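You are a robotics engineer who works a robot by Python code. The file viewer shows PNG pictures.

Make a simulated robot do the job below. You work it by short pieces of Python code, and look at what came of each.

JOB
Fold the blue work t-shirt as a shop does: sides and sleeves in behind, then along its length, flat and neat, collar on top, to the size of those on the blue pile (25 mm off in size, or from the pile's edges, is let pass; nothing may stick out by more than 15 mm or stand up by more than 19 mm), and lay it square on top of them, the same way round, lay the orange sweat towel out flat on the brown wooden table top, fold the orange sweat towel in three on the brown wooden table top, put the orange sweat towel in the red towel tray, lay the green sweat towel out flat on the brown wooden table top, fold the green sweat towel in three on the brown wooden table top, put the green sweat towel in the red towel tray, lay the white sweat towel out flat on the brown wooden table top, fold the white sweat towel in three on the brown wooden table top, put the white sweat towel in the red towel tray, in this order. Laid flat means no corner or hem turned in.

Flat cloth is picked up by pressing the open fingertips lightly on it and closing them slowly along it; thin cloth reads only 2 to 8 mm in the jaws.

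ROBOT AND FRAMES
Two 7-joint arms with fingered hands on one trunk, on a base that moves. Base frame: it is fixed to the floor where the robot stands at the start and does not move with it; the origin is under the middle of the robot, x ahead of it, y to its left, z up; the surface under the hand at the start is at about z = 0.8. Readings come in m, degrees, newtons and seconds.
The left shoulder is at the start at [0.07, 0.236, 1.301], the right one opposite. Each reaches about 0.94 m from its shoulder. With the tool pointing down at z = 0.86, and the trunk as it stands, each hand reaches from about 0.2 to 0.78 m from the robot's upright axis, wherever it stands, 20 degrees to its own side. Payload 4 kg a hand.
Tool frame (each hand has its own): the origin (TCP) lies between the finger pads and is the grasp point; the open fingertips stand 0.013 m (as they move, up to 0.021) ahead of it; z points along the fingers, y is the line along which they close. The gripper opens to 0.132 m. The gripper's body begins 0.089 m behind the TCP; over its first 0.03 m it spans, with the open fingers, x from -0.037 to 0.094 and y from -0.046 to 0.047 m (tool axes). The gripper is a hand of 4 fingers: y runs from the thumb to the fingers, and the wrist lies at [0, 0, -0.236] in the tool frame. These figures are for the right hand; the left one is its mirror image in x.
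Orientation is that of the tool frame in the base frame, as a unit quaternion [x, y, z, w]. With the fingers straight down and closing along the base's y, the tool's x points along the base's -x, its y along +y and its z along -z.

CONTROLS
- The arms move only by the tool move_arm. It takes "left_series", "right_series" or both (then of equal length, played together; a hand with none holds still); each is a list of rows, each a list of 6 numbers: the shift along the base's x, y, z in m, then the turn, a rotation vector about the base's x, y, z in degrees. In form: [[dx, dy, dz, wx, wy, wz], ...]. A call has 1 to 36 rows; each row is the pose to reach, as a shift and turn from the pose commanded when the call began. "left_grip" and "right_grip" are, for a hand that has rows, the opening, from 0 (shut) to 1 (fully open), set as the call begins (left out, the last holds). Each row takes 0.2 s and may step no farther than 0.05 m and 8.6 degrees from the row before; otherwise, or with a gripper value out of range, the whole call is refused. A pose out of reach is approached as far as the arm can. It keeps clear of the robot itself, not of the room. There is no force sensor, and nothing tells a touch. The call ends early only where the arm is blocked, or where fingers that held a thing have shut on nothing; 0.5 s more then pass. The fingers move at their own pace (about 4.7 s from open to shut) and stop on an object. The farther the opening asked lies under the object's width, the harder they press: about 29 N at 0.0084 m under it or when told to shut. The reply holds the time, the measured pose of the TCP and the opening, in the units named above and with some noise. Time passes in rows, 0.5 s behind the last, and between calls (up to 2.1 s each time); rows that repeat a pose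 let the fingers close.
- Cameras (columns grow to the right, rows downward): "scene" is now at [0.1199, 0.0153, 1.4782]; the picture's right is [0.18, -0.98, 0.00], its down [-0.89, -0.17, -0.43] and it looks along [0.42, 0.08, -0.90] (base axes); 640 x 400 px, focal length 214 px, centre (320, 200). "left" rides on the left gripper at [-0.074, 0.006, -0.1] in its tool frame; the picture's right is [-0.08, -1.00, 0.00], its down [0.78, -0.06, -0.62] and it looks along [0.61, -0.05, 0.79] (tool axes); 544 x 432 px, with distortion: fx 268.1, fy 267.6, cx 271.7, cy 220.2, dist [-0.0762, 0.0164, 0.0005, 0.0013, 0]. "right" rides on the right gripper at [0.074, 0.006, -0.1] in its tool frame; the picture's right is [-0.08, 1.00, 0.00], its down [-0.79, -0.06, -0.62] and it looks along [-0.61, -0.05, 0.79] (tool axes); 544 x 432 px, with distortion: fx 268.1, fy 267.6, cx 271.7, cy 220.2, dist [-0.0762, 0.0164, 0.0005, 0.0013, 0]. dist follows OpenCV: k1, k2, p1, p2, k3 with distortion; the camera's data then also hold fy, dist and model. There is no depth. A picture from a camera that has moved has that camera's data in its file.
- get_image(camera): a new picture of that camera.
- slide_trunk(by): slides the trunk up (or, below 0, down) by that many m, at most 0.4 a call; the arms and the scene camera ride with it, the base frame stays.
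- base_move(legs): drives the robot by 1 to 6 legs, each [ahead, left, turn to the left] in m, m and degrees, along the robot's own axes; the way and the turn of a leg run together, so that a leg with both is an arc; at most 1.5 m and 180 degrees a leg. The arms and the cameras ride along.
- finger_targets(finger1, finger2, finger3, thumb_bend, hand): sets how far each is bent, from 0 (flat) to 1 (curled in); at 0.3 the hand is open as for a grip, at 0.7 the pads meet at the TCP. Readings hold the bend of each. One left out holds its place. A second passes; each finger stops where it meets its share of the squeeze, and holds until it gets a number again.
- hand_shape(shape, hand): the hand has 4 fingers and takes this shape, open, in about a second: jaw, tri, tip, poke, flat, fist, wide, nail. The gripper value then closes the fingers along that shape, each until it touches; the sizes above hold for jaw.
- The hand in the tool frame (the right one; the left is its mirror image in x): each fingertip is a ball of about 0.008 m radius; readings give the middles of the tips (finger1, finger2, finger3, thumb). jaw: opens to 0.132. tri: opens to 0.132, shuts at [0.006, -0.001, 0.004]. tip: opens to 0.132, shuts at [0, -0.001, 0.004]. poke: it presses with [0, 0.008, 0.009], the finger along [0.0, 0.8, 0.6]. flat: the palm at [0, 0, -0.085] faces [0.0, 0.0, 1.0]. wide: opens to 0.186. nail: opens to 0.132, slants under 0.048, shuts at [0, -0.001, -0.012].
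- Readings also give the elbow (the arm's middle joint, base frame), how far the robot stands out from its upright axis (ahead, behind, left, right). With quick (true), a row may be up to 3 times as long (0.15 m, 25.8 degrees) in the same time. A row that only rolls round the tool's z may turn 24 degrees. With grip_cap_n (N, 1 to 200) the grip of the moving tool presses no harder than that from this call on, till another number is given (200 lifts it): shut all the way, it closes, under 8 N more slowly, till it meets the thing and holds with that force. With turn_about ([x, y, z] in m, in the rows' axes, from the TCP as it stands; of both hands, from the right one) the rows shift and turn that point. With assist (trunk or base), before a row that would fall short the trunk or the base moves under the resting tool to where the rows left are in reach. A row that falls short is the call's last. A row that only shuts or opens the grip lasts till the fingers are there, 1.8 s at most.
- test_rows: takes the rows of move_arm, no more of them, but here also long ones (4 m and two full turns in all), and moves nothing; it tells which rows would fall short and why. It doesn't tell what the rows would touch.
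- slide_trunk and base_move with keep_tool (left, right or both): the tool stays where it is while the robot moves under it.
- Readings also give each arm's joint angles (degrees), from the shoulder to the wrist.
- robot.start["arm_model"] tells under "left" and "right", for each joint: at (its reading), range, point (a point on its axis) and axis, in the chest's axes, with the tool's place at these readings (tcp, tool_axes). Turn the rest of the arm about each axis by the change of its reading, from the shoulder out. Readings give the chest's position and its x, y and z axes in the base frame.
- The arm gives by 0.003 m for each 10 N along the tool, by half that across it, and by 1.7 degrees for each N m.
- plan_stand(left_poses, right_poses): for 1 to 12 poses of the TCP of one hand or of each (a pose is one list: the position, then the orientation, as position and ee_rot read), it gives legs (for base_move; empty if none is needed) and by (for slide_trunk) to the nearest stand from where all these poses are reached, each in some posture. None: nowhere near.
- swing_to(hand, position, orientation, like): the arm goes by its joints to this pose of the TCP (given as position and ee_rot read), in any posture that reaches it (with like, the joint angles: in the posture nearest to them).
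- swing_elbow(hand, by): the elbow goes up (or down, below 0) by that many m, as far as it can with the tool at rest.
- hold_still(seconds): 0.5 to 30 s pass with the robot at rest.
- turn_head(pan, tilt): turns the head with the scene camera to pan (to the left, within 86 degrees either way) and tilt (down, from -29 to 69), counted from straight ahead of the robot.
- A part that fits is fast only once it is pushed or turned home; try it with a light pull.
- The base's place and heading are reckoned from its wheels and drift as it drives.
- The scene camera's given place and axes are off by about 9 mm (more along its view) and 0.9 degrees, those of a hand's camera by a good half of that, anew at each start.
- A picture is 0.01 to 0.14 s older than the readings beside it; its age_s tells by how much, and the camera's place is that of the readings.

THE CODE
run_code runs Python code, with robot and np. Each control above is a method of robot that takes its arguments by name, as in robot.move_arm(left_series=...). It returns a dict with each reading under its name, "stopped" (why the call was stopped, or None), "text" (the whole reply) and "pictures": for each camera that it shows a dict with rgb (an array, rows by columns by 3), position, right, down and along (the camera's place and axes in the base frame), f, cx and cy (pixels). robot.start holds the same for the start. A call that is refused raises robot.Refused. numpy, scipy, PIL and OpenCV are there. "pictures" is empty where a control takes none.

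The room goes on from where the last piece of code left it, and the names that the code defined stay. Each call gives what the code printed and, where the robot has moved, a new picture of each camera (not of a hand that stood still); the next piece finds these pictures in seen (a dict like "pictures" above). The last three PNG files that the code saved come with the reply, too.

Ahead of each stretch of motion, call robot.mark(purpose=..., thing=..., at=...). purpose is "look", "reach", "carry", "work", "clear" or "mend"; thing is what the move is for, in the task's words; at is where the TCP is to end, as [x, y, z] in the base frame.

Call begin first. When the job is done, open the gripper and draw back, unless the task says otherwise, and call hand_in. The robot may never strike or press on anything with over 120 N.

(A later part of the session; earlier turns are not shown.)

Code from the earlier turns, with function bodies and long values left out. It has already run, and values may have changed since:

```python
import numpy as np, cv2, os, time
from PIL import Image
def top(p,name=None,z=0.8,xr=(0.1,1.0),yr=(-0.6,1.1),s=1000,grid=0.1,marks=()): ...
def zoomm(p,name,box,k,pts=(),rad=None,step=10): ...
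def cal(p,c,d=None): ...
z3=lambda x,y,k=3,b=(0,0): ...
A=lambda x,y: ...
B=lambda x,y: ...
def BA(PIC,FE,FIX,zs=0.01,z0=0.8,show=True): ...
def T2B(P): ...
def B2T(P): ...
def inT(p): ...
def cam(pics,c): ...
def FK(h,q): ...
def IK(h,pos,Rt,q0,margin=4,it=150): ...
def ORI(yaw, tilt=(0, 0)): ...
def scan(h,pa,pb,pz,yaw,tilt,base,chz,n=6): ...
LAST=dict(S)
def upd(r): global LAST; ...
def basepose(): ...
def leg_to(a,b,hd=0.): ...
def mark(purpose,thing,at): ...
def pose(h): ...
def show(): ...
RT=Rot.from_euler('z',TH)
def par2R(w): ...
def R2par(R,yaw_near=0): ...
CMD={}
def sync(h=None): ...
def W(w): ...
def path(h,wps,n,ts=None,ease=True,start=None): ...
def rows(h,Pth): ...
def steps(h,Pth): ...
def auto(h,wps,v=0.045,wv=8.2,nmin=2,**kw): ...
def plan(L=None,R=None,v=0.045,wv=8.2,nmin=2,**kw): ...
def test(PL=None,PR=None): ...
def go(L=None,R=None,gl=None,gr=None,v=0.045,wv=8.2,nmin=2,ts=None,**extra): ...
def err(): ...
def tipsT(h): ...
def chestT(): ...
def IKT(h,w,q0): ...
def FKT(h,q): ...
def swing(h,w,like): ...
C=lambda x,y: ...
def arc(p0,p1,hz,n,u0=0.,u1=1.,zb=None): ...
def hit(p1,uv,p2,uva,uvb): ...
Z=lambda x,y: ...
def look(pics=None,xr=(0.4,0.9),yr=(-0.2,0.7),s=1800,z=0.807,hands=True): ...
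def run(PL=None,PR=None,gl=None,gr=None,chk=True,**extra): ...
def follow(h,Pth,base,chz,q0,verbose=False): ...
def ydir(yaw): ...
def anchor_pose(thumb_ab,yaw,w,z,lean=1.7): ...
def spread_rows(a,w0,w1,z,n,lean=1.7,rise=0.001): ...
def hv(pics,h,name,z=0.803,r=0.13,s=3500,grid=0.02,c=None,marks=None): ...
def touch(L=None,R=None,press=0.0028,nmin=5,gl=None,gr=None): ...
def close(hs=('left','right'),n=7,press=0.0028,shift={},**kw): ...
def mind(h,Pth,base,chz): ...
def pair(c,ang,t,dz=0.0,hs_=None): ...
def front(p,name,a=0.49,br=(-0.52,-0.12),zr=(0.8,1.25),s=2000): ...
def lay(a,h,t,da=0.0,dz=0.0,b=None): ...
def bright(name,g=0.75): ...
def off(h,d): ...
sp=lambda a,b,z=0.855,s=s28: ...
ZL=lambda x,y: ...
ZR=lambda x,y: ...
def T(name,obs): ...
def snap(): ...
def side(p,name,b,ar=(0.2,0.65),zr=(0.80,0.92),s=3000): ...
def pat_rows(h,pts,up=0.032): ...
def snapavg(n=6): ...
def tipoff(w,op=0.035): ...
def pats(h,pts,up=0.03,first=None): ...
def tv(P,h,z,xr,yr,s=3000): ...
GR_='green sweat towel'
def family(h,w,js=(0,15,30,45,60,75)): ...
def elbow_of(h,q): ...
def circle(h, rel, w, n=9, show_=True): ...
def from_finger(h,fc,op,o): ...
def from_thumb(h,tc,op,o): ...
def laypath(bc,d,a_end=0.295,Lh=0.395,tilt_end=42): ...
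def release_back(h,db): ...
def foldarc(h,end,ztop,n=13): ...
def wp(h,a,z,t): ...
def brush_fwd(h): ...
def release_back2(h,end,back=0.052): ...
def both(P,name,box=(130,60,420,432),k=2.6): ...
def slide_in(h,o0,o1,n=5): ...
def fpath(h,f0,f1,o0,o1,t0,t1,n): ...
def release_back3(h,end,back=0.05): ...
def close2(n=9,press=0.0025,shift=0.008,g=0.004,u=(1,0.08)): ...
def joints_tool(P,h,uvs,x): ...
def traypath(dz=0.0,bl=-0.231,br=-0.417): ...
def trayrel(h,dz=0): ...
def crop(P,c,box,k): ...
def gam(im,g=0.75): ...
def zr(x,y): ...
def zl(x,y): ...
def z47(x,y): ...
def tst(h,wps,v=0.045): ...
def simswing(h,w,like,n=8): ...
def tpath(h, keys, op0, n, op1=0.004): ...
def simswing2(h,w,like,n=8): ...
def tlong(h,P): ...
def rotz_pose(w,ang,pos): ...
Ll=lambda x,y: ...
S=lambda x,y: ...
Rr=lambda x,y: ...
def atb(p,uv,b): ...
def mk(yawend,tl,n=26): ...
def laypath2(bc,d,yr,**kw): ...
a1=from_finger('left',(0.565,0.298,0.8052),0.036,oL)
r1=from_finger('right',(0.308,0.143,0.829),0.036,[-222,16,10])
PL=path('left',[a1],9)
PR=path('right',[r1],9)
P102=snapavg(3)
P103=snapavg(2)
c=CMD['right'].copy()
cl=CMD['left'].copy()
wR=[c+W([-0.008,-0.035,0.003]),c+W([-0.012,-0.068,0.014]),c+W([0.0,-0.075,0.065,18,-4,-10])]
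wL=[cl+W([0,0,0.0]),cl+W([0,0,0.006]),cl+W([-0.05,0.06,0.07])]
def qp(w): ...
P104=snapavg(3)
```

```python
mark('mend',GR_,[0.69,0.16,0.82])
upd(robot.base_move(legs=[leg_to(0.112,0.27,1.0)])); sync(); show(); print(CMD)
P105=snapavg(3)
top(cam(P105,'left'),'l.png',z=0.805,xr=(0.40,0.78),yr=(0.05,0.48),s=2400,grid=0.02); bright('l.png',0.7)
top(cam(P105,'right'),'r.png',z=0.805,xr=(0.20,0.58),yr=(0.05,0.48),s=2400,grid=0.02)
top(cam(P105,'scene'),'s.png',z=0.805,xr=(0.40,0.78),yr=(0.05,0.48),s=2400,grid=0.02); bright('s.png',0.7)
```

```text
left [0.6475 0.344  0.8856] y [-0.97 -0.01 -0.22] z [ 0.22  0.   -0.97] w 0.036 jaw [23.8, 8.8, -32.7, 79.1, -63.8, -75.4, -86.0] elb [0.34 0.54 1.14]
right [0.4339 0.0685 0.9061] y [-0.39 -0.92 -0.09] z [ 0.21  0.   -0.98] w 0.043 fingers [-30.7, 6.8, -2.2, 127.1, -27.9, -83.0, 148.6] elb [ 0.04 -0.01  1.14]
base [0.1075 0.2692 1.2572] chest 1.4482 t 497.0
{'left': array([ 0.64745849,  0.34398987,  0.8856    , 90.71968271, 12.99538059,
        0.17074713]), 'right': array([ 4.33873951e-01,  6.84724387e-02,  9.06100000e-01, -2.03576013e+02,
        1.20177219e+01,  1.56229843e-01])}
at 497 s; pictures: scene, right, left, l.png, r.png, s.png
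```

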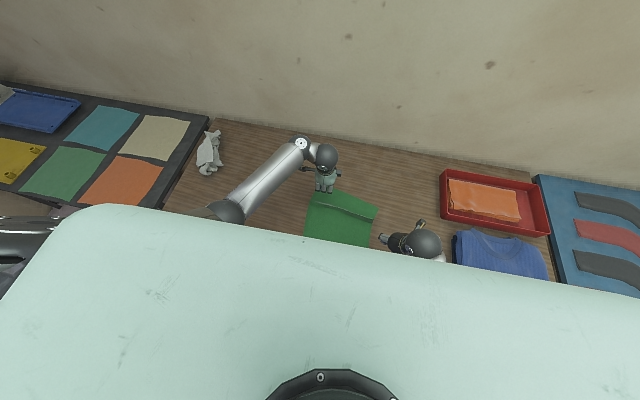

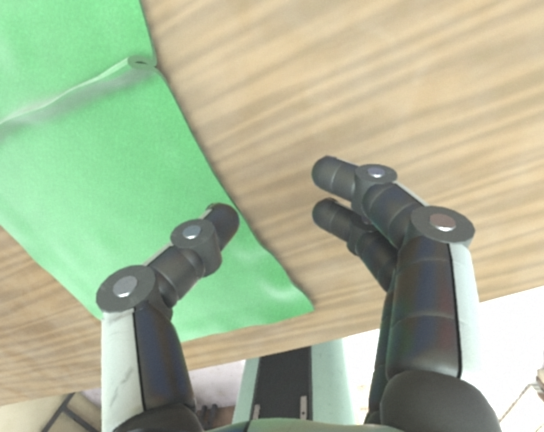

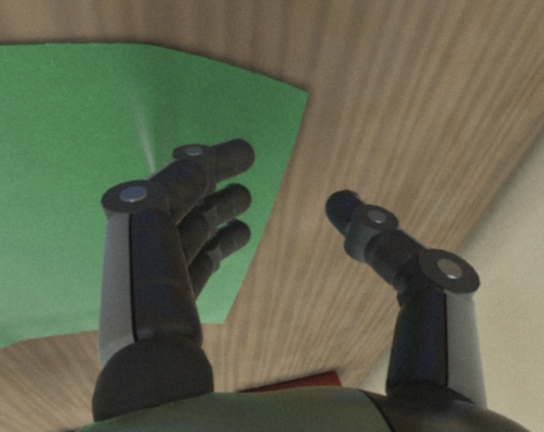

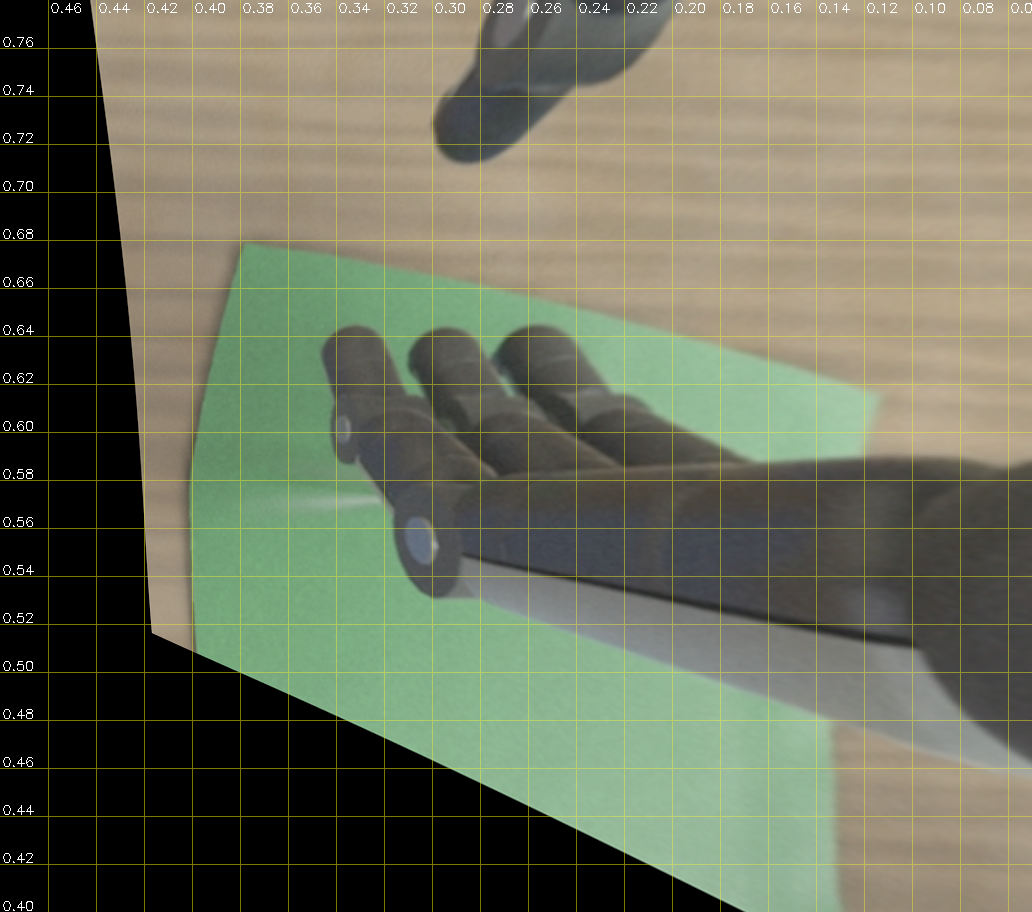

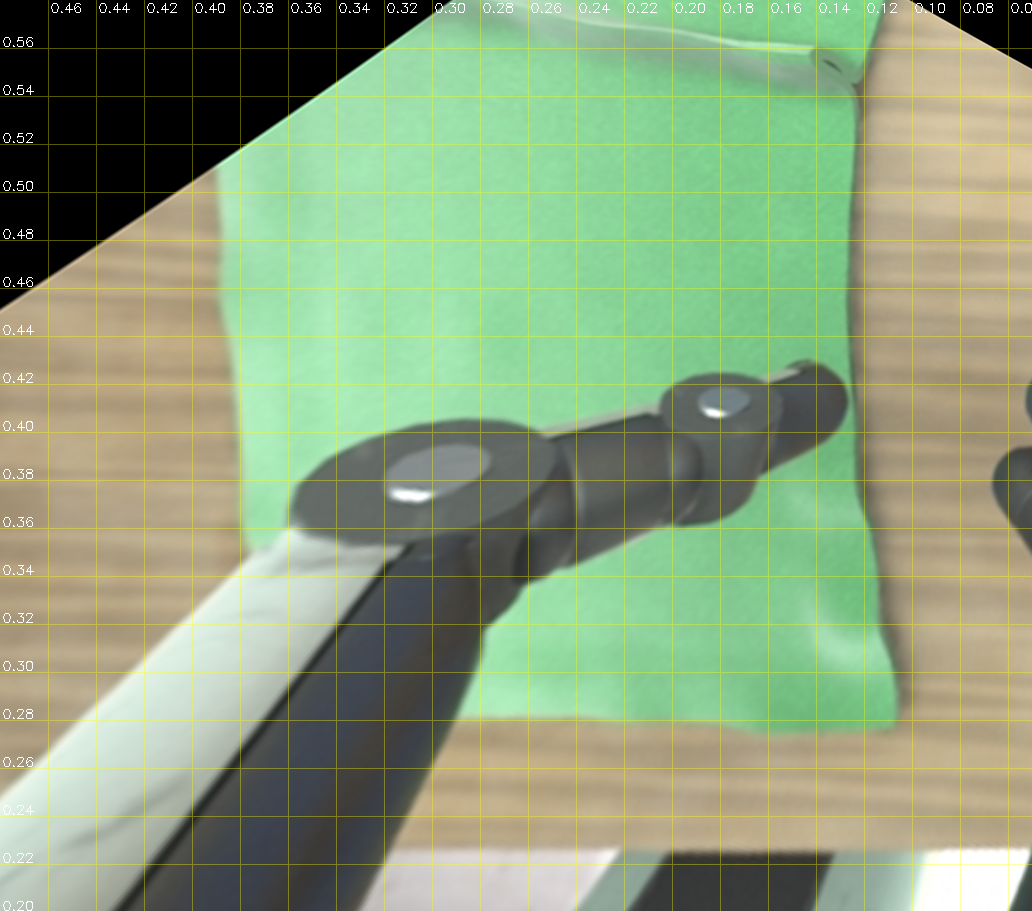

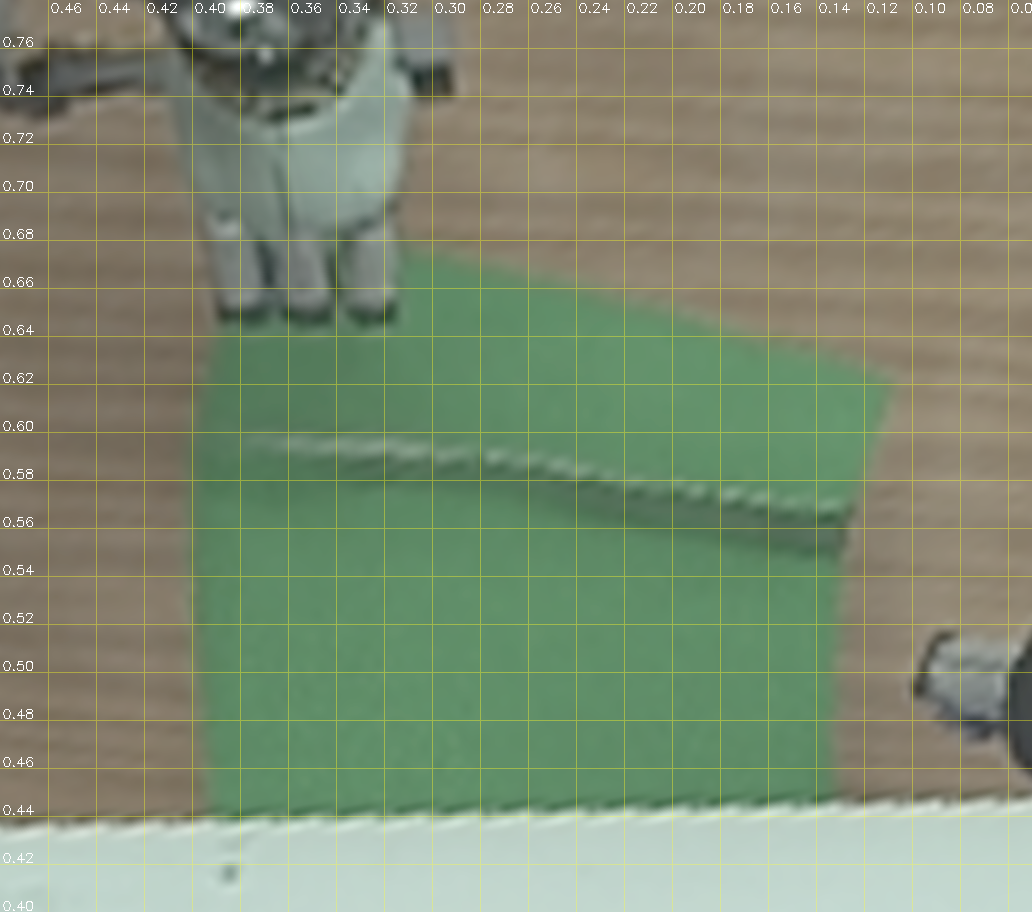

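```python
r0=from_finger('right',(0.601,0.150,0.8092),0.036,[72,8,0])
wR=[[0.55,0.10,0.915,-60,10,0],r0+W([-0.004,0,0.05])]
wL=[[0.47,0.36,0.895,92,8,0],[0.30,0.355,0.865,94,4,0]]
PR=path('right',wR,15,ts=[0.5,1]); PL=path('left',wL,15,ts=[0.5,1])
print(steps('right',PR),steps('left',PL))
print(robot.test_rows(left_series=rows('left',PL),right_series=rows('right',PR))['text'][:500])
```

```text
(np.float64(0.0179490835973659), np.float64(22.55651156732277)) (np.float64(0.028343098638199685), np.float64(0.7874592790137185))
right hand would fall short: row 10, 11, 12 (row 10: joint 5, 7 at its end (1 is at the shoulder); short by 0.002 m and 60.0 degrees; another posture of the arm reaches the last pose; with assist the robot looks for a place from which the rows are in reach)
left fingertips at the last pose, as now bent (base frame): [[0.182, 0.427, 0.858], [0.189, 0.405, 0.858], [0.195, 0.383, 0.859], [0.24, 0.421, 0.863]]
right fingertips at the last pose, as now bent (base frame): [[0.546, 0.256, 0.858], [0.54
at 497 s; pictures: scene
```

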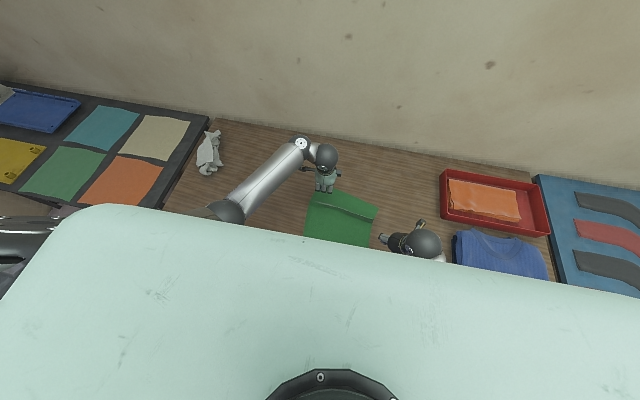

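```python
_rows0=rows
def rows(h,P):
    Rw=np.array(_rows0(h,P),float); prev=np.zeros(3)
    for i in range(len(Rw)):
        v=Rw[i,3:]; n=np.linalg.norm(v)
        if n>1e-6:
            alt=v*(n-360)/n
            if np.linalg.norm(alt-prev)<np.linalg.norm(v-prev): Rw[i,3:]=alt
        prev=Rw[i,3:].copy()
    return Rw.tolist()
print(np.round(np.array(rows('right',PR))[:,3:]))
print(robot.test_rows(left_series=rows('left',PL),right_series=rows('right',PR))['text'][:300])
```

```text
[[ -3.  -0.  12.]
 [ -6.  -1.  28.]
 [ -9.  -2.  45.]
 [-13.  -2.  65.]
 [-17.  -3.  86.]
 [-21.  -4. 108.]
 [-25.  -5. 130.]
 [-29.  -6. 152.]
 [-32.  -7. 174.]
 [-35.  -9. 194.]
 [-38. -11. 214.]
 [-40. -13. 232.]
 [-42. -16. 247.]
 [-43. -19. 261.]
 [-44. -21. 271.]]
every row is in reach
left fingertips at the last pose, as now bent (base frame): [[0.182, 0.427, 0.858], [0.189, 0.405, 0.858], [0.195, 0.383, 0.859], [0.24, 0.421, 0.863]]
right fingertips at the last pose, as now bent (base frame): [[0.546, 0.256, 0.858], [0.547, 0.279, 0.859], [0.513, 0.305, 0.8
at 497 s; pictures: scene
```

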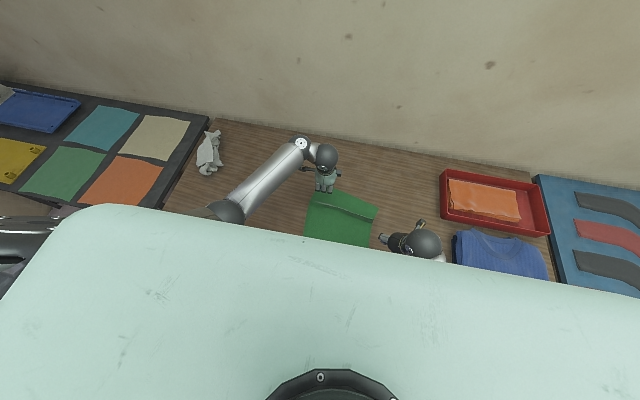

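```python
run(PL,PR,gl=0.042,gr=0.036,quick=True); show()
P106=snapavg(2)
hv(P106,'right','r.png',z=0.805,r=0.12,s=3200,c=(0.61,0.17),marks=[(0.601,0.150)])
hv(P106,'left','l.png',z=0.805,r=0.12,s=3200,c=(0.31,0.33)); bright('l.png',0.7)
```

```text
left [0.2996 0.355  0.8653] y [-0.99 -0.07 -0.07] z [ 0.07  0.   -1.  ] w 0.0416 jaw [-18.0, 23.1, -39.4, 120.3, -61.5, -87.3, -70.9] elb [0.09 0.62 1.13]
right [0.6195 0.1421 0.867 ] y [-0.94  0.31 -0.13] z [ 0.14  0.   -0.99] w 0.036 jaw [15.5, 8.2, -15.8, 81.6, -72.0, -79.8, -74.4] elb [ 0.31 -0.    1.12]
base [0.1073 0.2693 1.2572] chest 1.4479 t 500.7
at 501 s; pictures: scene, right, left, r.png, l.png
```

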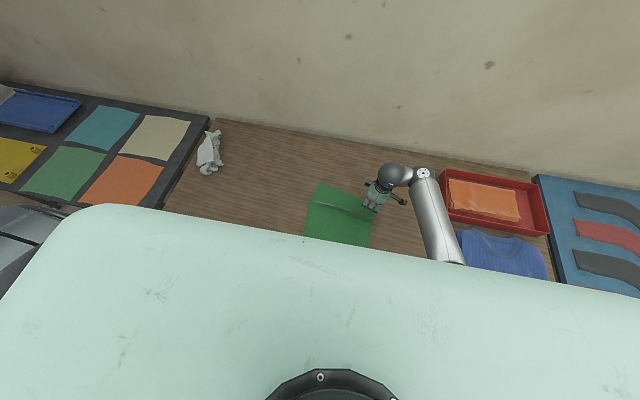

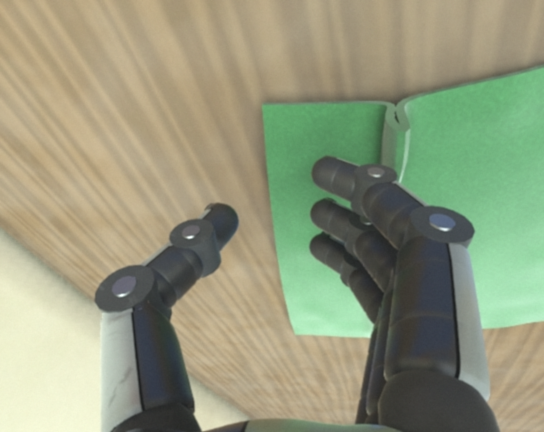

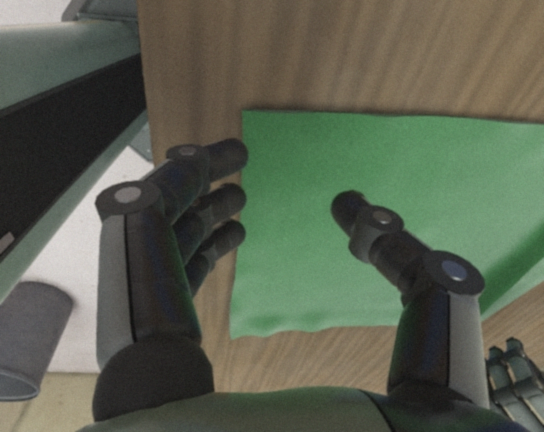

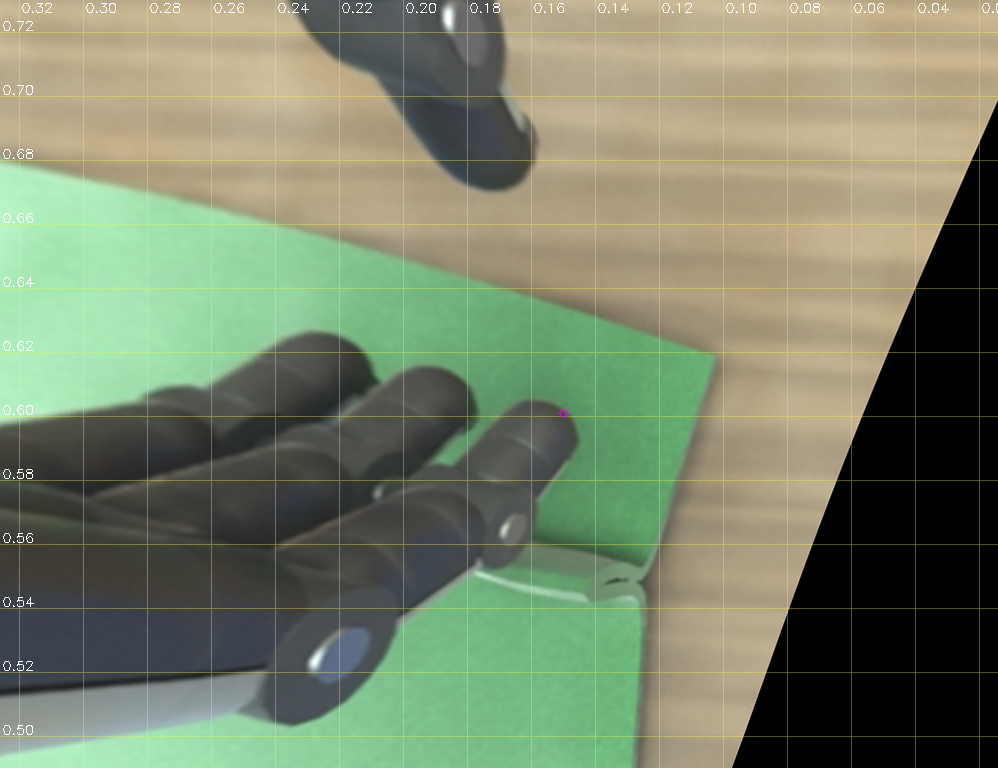

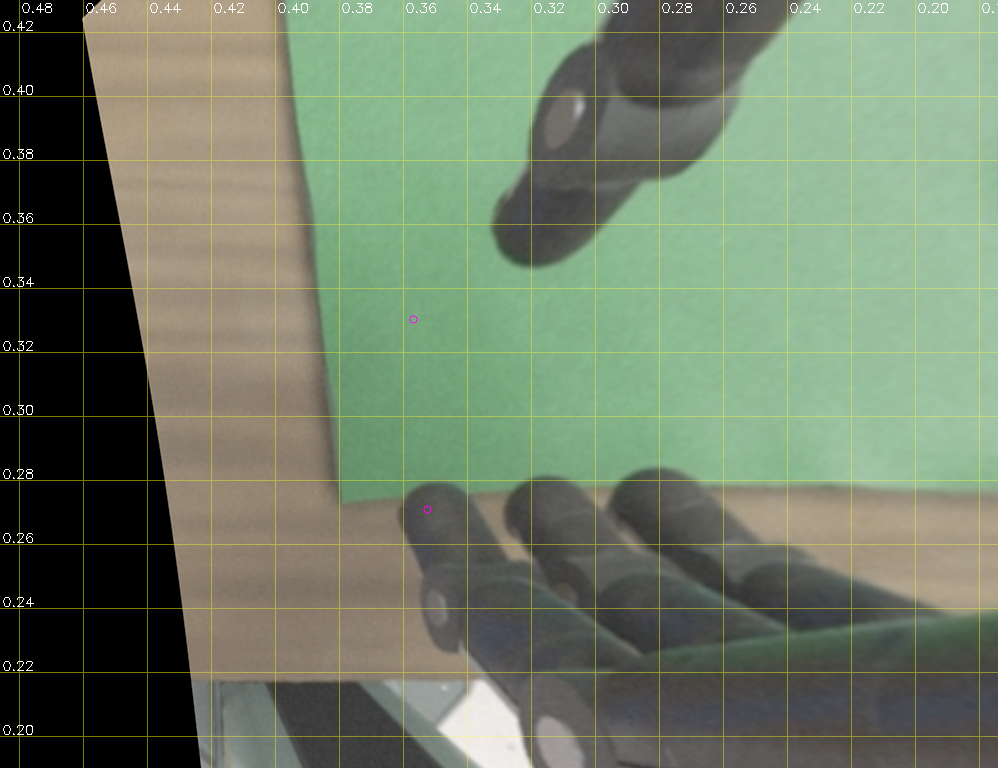

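```python
r0=from_finger('right',(0.608,0.150,0.8090),0.036,[72,8,0])
r1=from_finger('right',(0.648,0.156,0.8090),0.036,[81,8,0])
r2=from_finger('right',(0.688,0.169,0.8090),0.036,[89,8,0])
P=np.r_[path('right',[r0+W([0,0,0.012]),r0],4,ts=[0.55,1]),path('right',[r1,r2],8,start=r0)]
run(None,P); err()
P107=snapavg(2)
hv(P107,'right','r.png',z=0.805,r=0.14,s=2800,c=(0.62,0.22))
top(cam(P107,'scene'),'s.png',z=0.805,xr=(0.40,0.78),yr=(0.05,0.48),s=2400,grid=0.02); bright('s.png',0.7)
```

```text
left meas-cmd mm [-1.3  0.7  0.8] deg [ 0.  -0.1  0.1] w 0.0416 bend [0.57, 0.57, 0.57, 0.57]
right meas-cmd mm [-0.5 -0.3  2.7] deg [-0.4  0.3 -0.1] w 0.036 bend [0.59, 0.59, 0.59, 0.59]
at 504 s; pictures: scene, right, r.png, s.png
```

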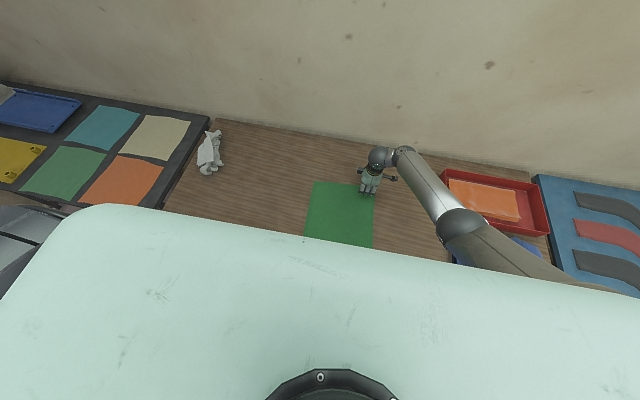

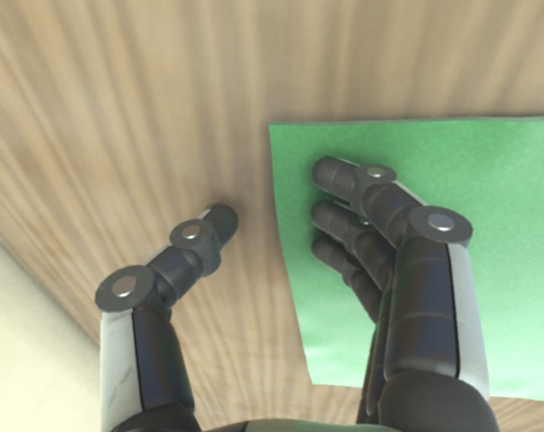

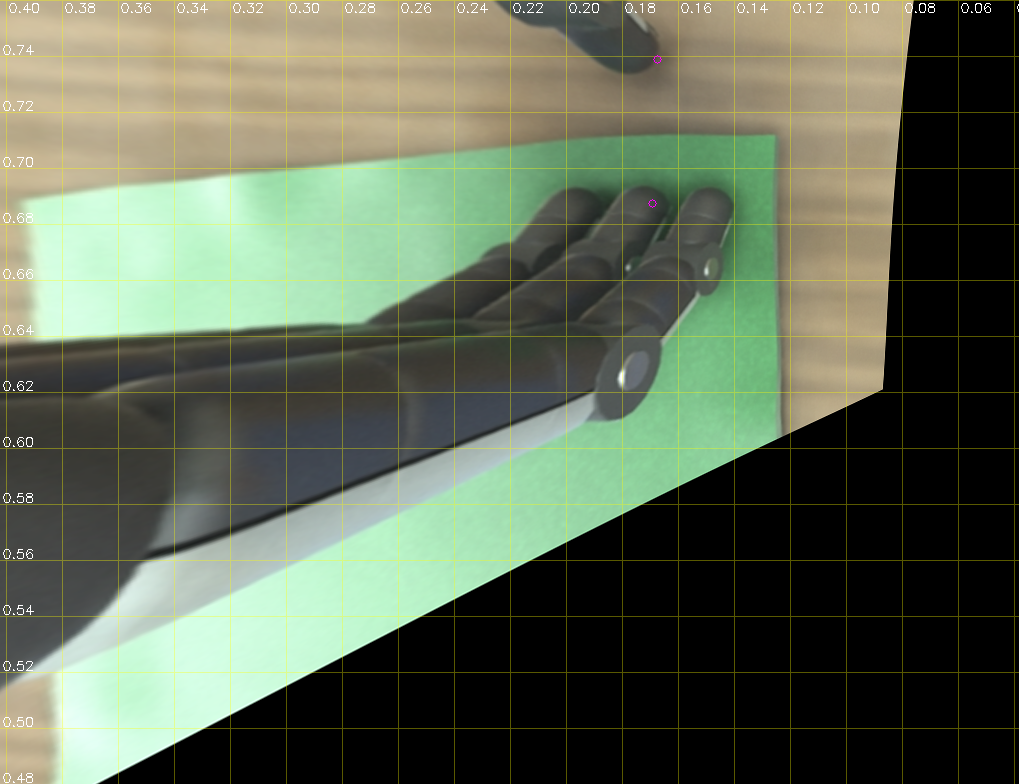

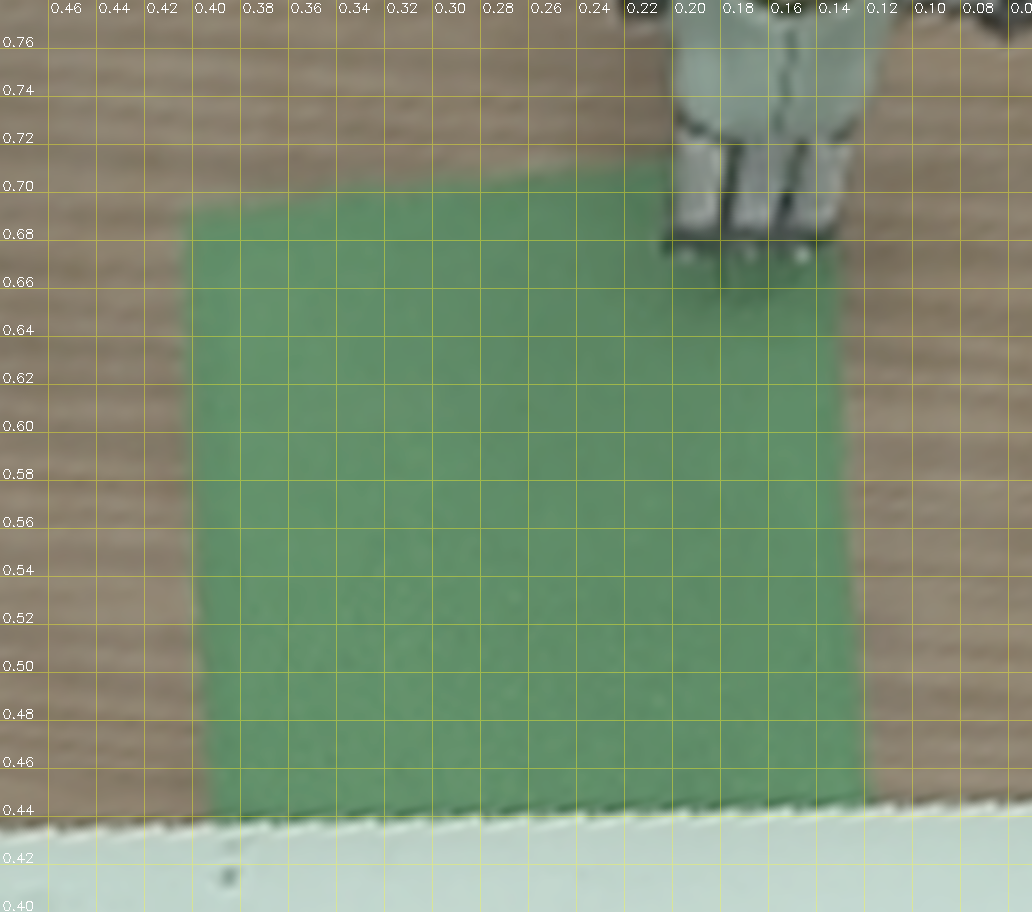

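```python
mark('reach',GR_,[0.31,0.125,0.865])
c=CMD['right'].copy()
go(None,[c+W([-0.002,0,0.02]),[0.55,0.14,0.885,90,6,0],[0.315,0.128,0.868,93,4,0]],gr=0.042,v=0.048); show()
P108=snapavg(4)
hv(P108,'right','r.png',z=0.807,r=0.12,s=3200,c=(0.34,0.17))
hv(P108,'left','l.png',z=0.803,r=0.12,s=3200,c=(0.33,0.32)); bright('l.png',0.7)
top(cam(P108,'scene'),'s.png',z=0.805,xr=(0.40,0.78),yr=(0.05,0.48),s=2400,grid=0.02); bright('s.png',0.7)
```

```text
left [0.2988 0.3552 0.8657] y [-0.99 -0.07 -0.07] z [ 0.07  0.   -1.  ] w 0.0416 jaw [-18.3, 22.8, -38.9, 120.3, -61.8, -87.4, -71.2] elb [0.09 0.62 1.13]
right [0.3148 0.1276 0.8682] y [-1.   -0.05 -0.07] z [ 0.07 -0.   -1.  ] w 0.0423 jaw [-25.5, 25.0, -24.7, 123.9, -64.6, -82.2, -83.6] elb [ 0.08 -0.1   1.15]
base [0.1073 0.2693 1.2572] chest 1.4482 t 507.6
at 508 s; pictures: scene, right, r.png, l.png, s.png
```

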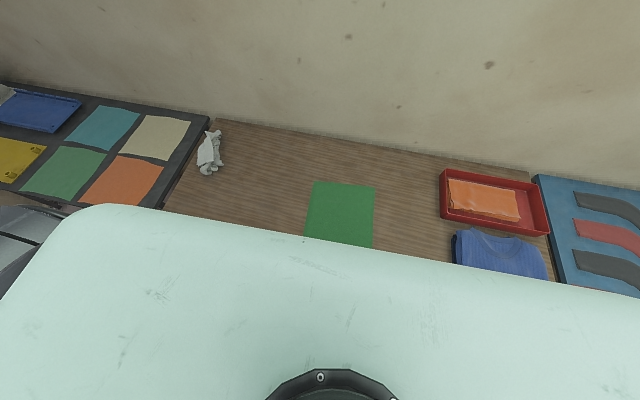

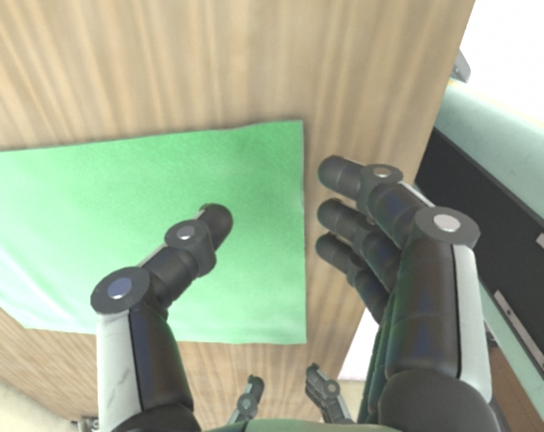

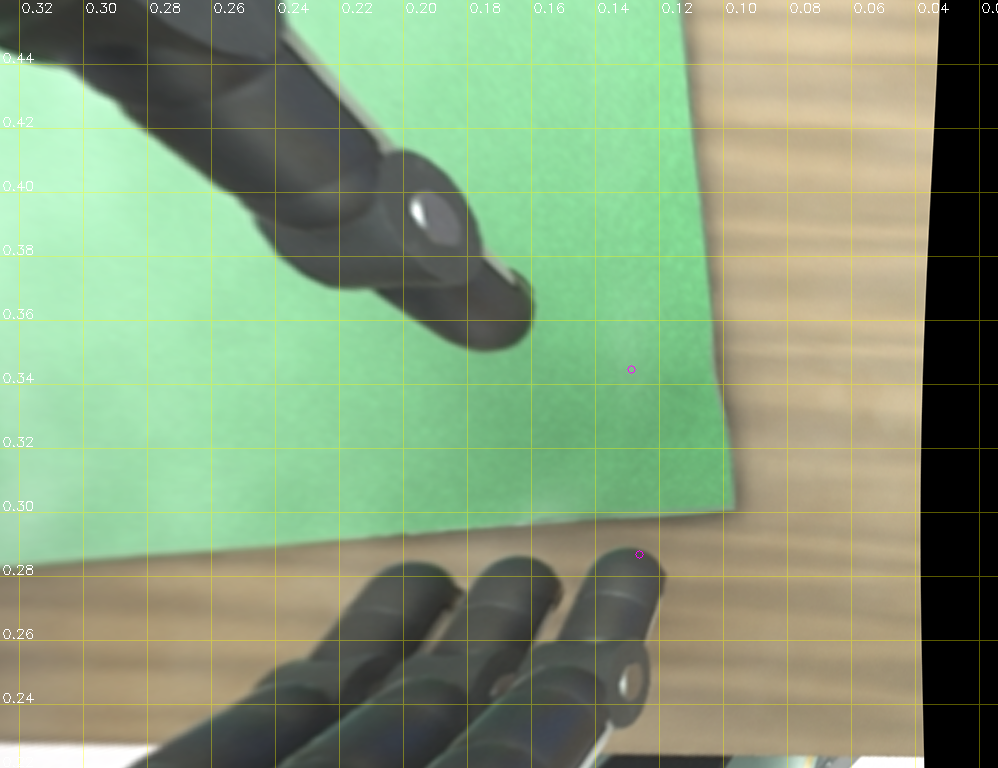

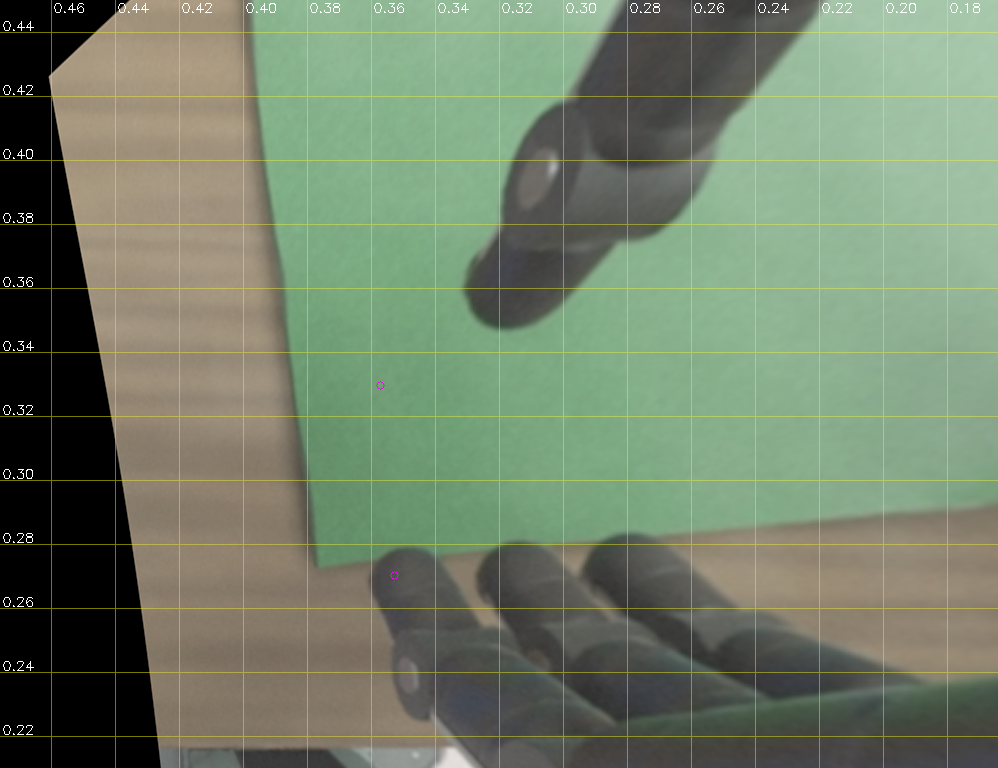

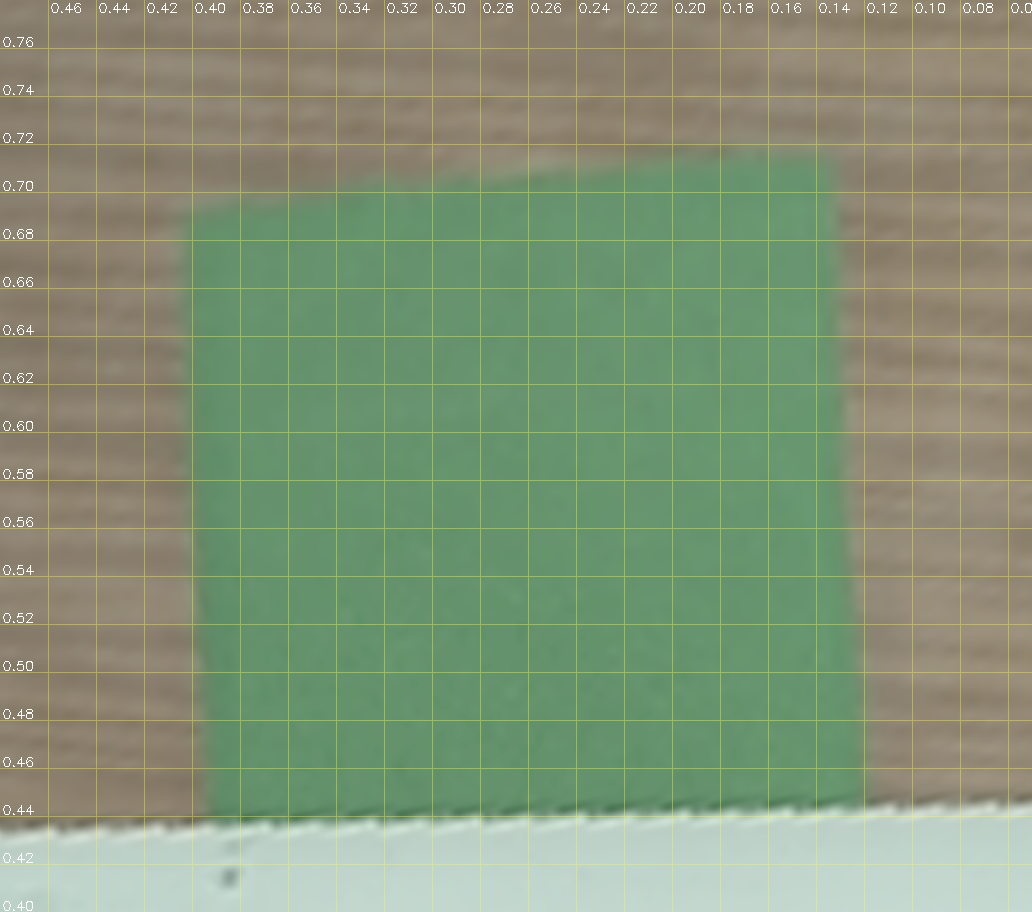

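```python
def UV(deg): t=np.radians(deg); return np.array([np.cos(t),np.sin(t)]),np.array([-np.sin(t),np.cos(t)])
def TW(xy,z,tilt,deg): t=np.radians(deg); return W([xy[0],xy[1],z,90+deg,tilt*np.cos(t),tilt*np.sin(t)])
HD=4.6; u,v=UV(HD)
NL=np.array([0.273,0.377]); NR=np.array([0.3005,0.0965])
gL=TW(NL+0.0175*u-0.024*v,0.8085,4,HD); gR=TW(NR+0.0175*u+0.024*v,0.8125,4,HD)
mark('reach',GR_,(gL[:3]+gR[:3])/2)
go([gL+W([0,0,0.012]),gL],[gR+W([0,0,0.012]),gR],v=0.02,nmin=5,ts=[0.6,1]); err()
P109=snapavg(2); both(P109,'l.png')
```

```text
left meas-cmd mm [-2.7  0.2  4.9] deg [0.1 0.4 0.1] w 0.042 bend [0.58, 0.58, 0.58, 0.57]
right meas-cmd mm [-1.  -0.1  1.7] deg [-0.4  0.3 -0.2] w 0.0427 bend [0.58, 0.58, 0.58, 0.57]
at 509 s; pictures: scene, right, left, l.png
```

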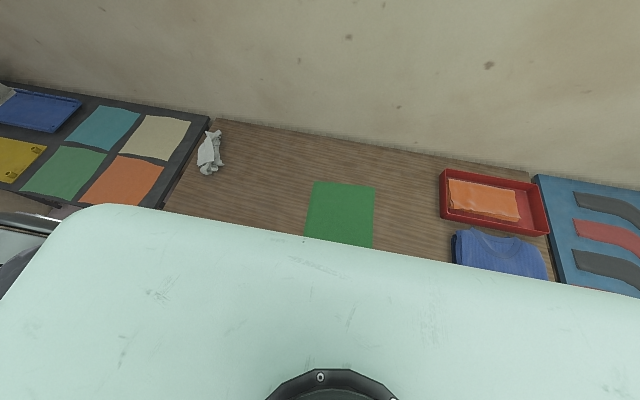

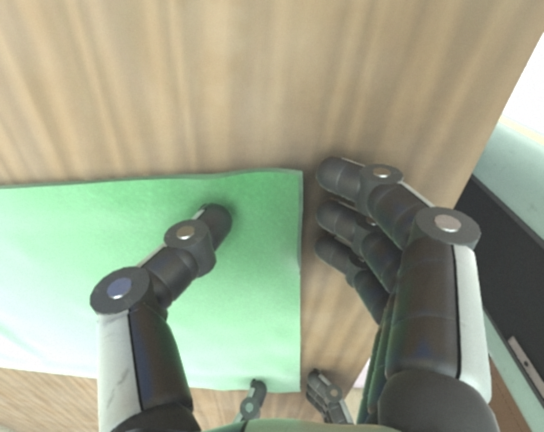

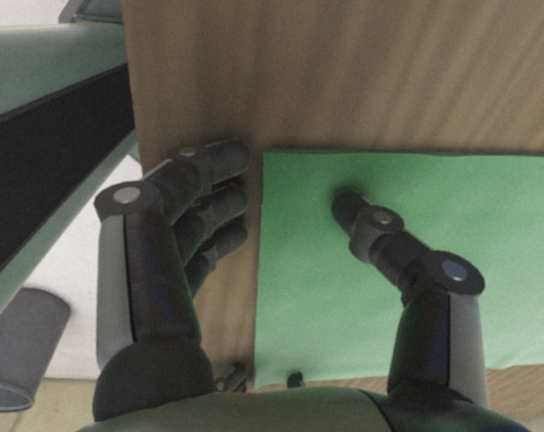

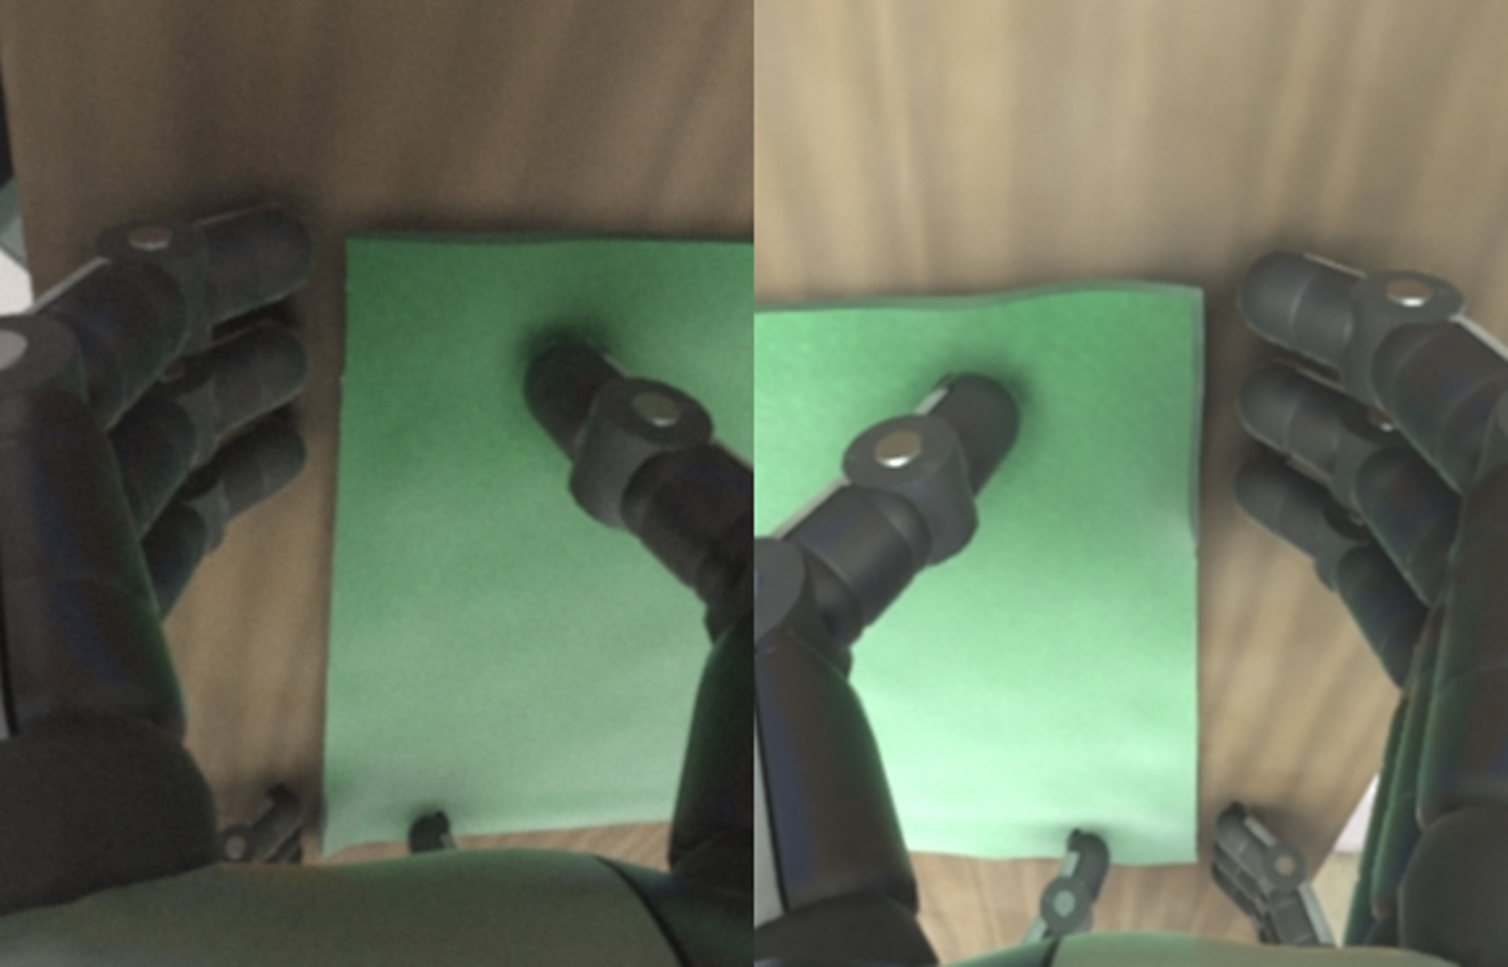

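```python
close(n=9)
P110=snapavg(2); both(P110,'l.png')
top(cam(P110,'scene'),'s.png',z=0.805,xr=(0.40,0.78),yr=(0.05,0.48),s=2400,grid=0.02); bright('s.png',0.7)
```

```text
left meas-cmd mm [-2.9 -0.   3.1] deg [ 0.  -0.1  0.1] w 0.0 bend [0.69, 0.69, 0.72, 0.69]
right meas-cmd mm [-1.2  0.4  3. ] deg [-0.2 -0.2 -0.1] w 0.0046 bend [0.69, 0.68, 0.7, 0.67]
at 512 s; pictures: scene, right, left, l.png, s.png
```

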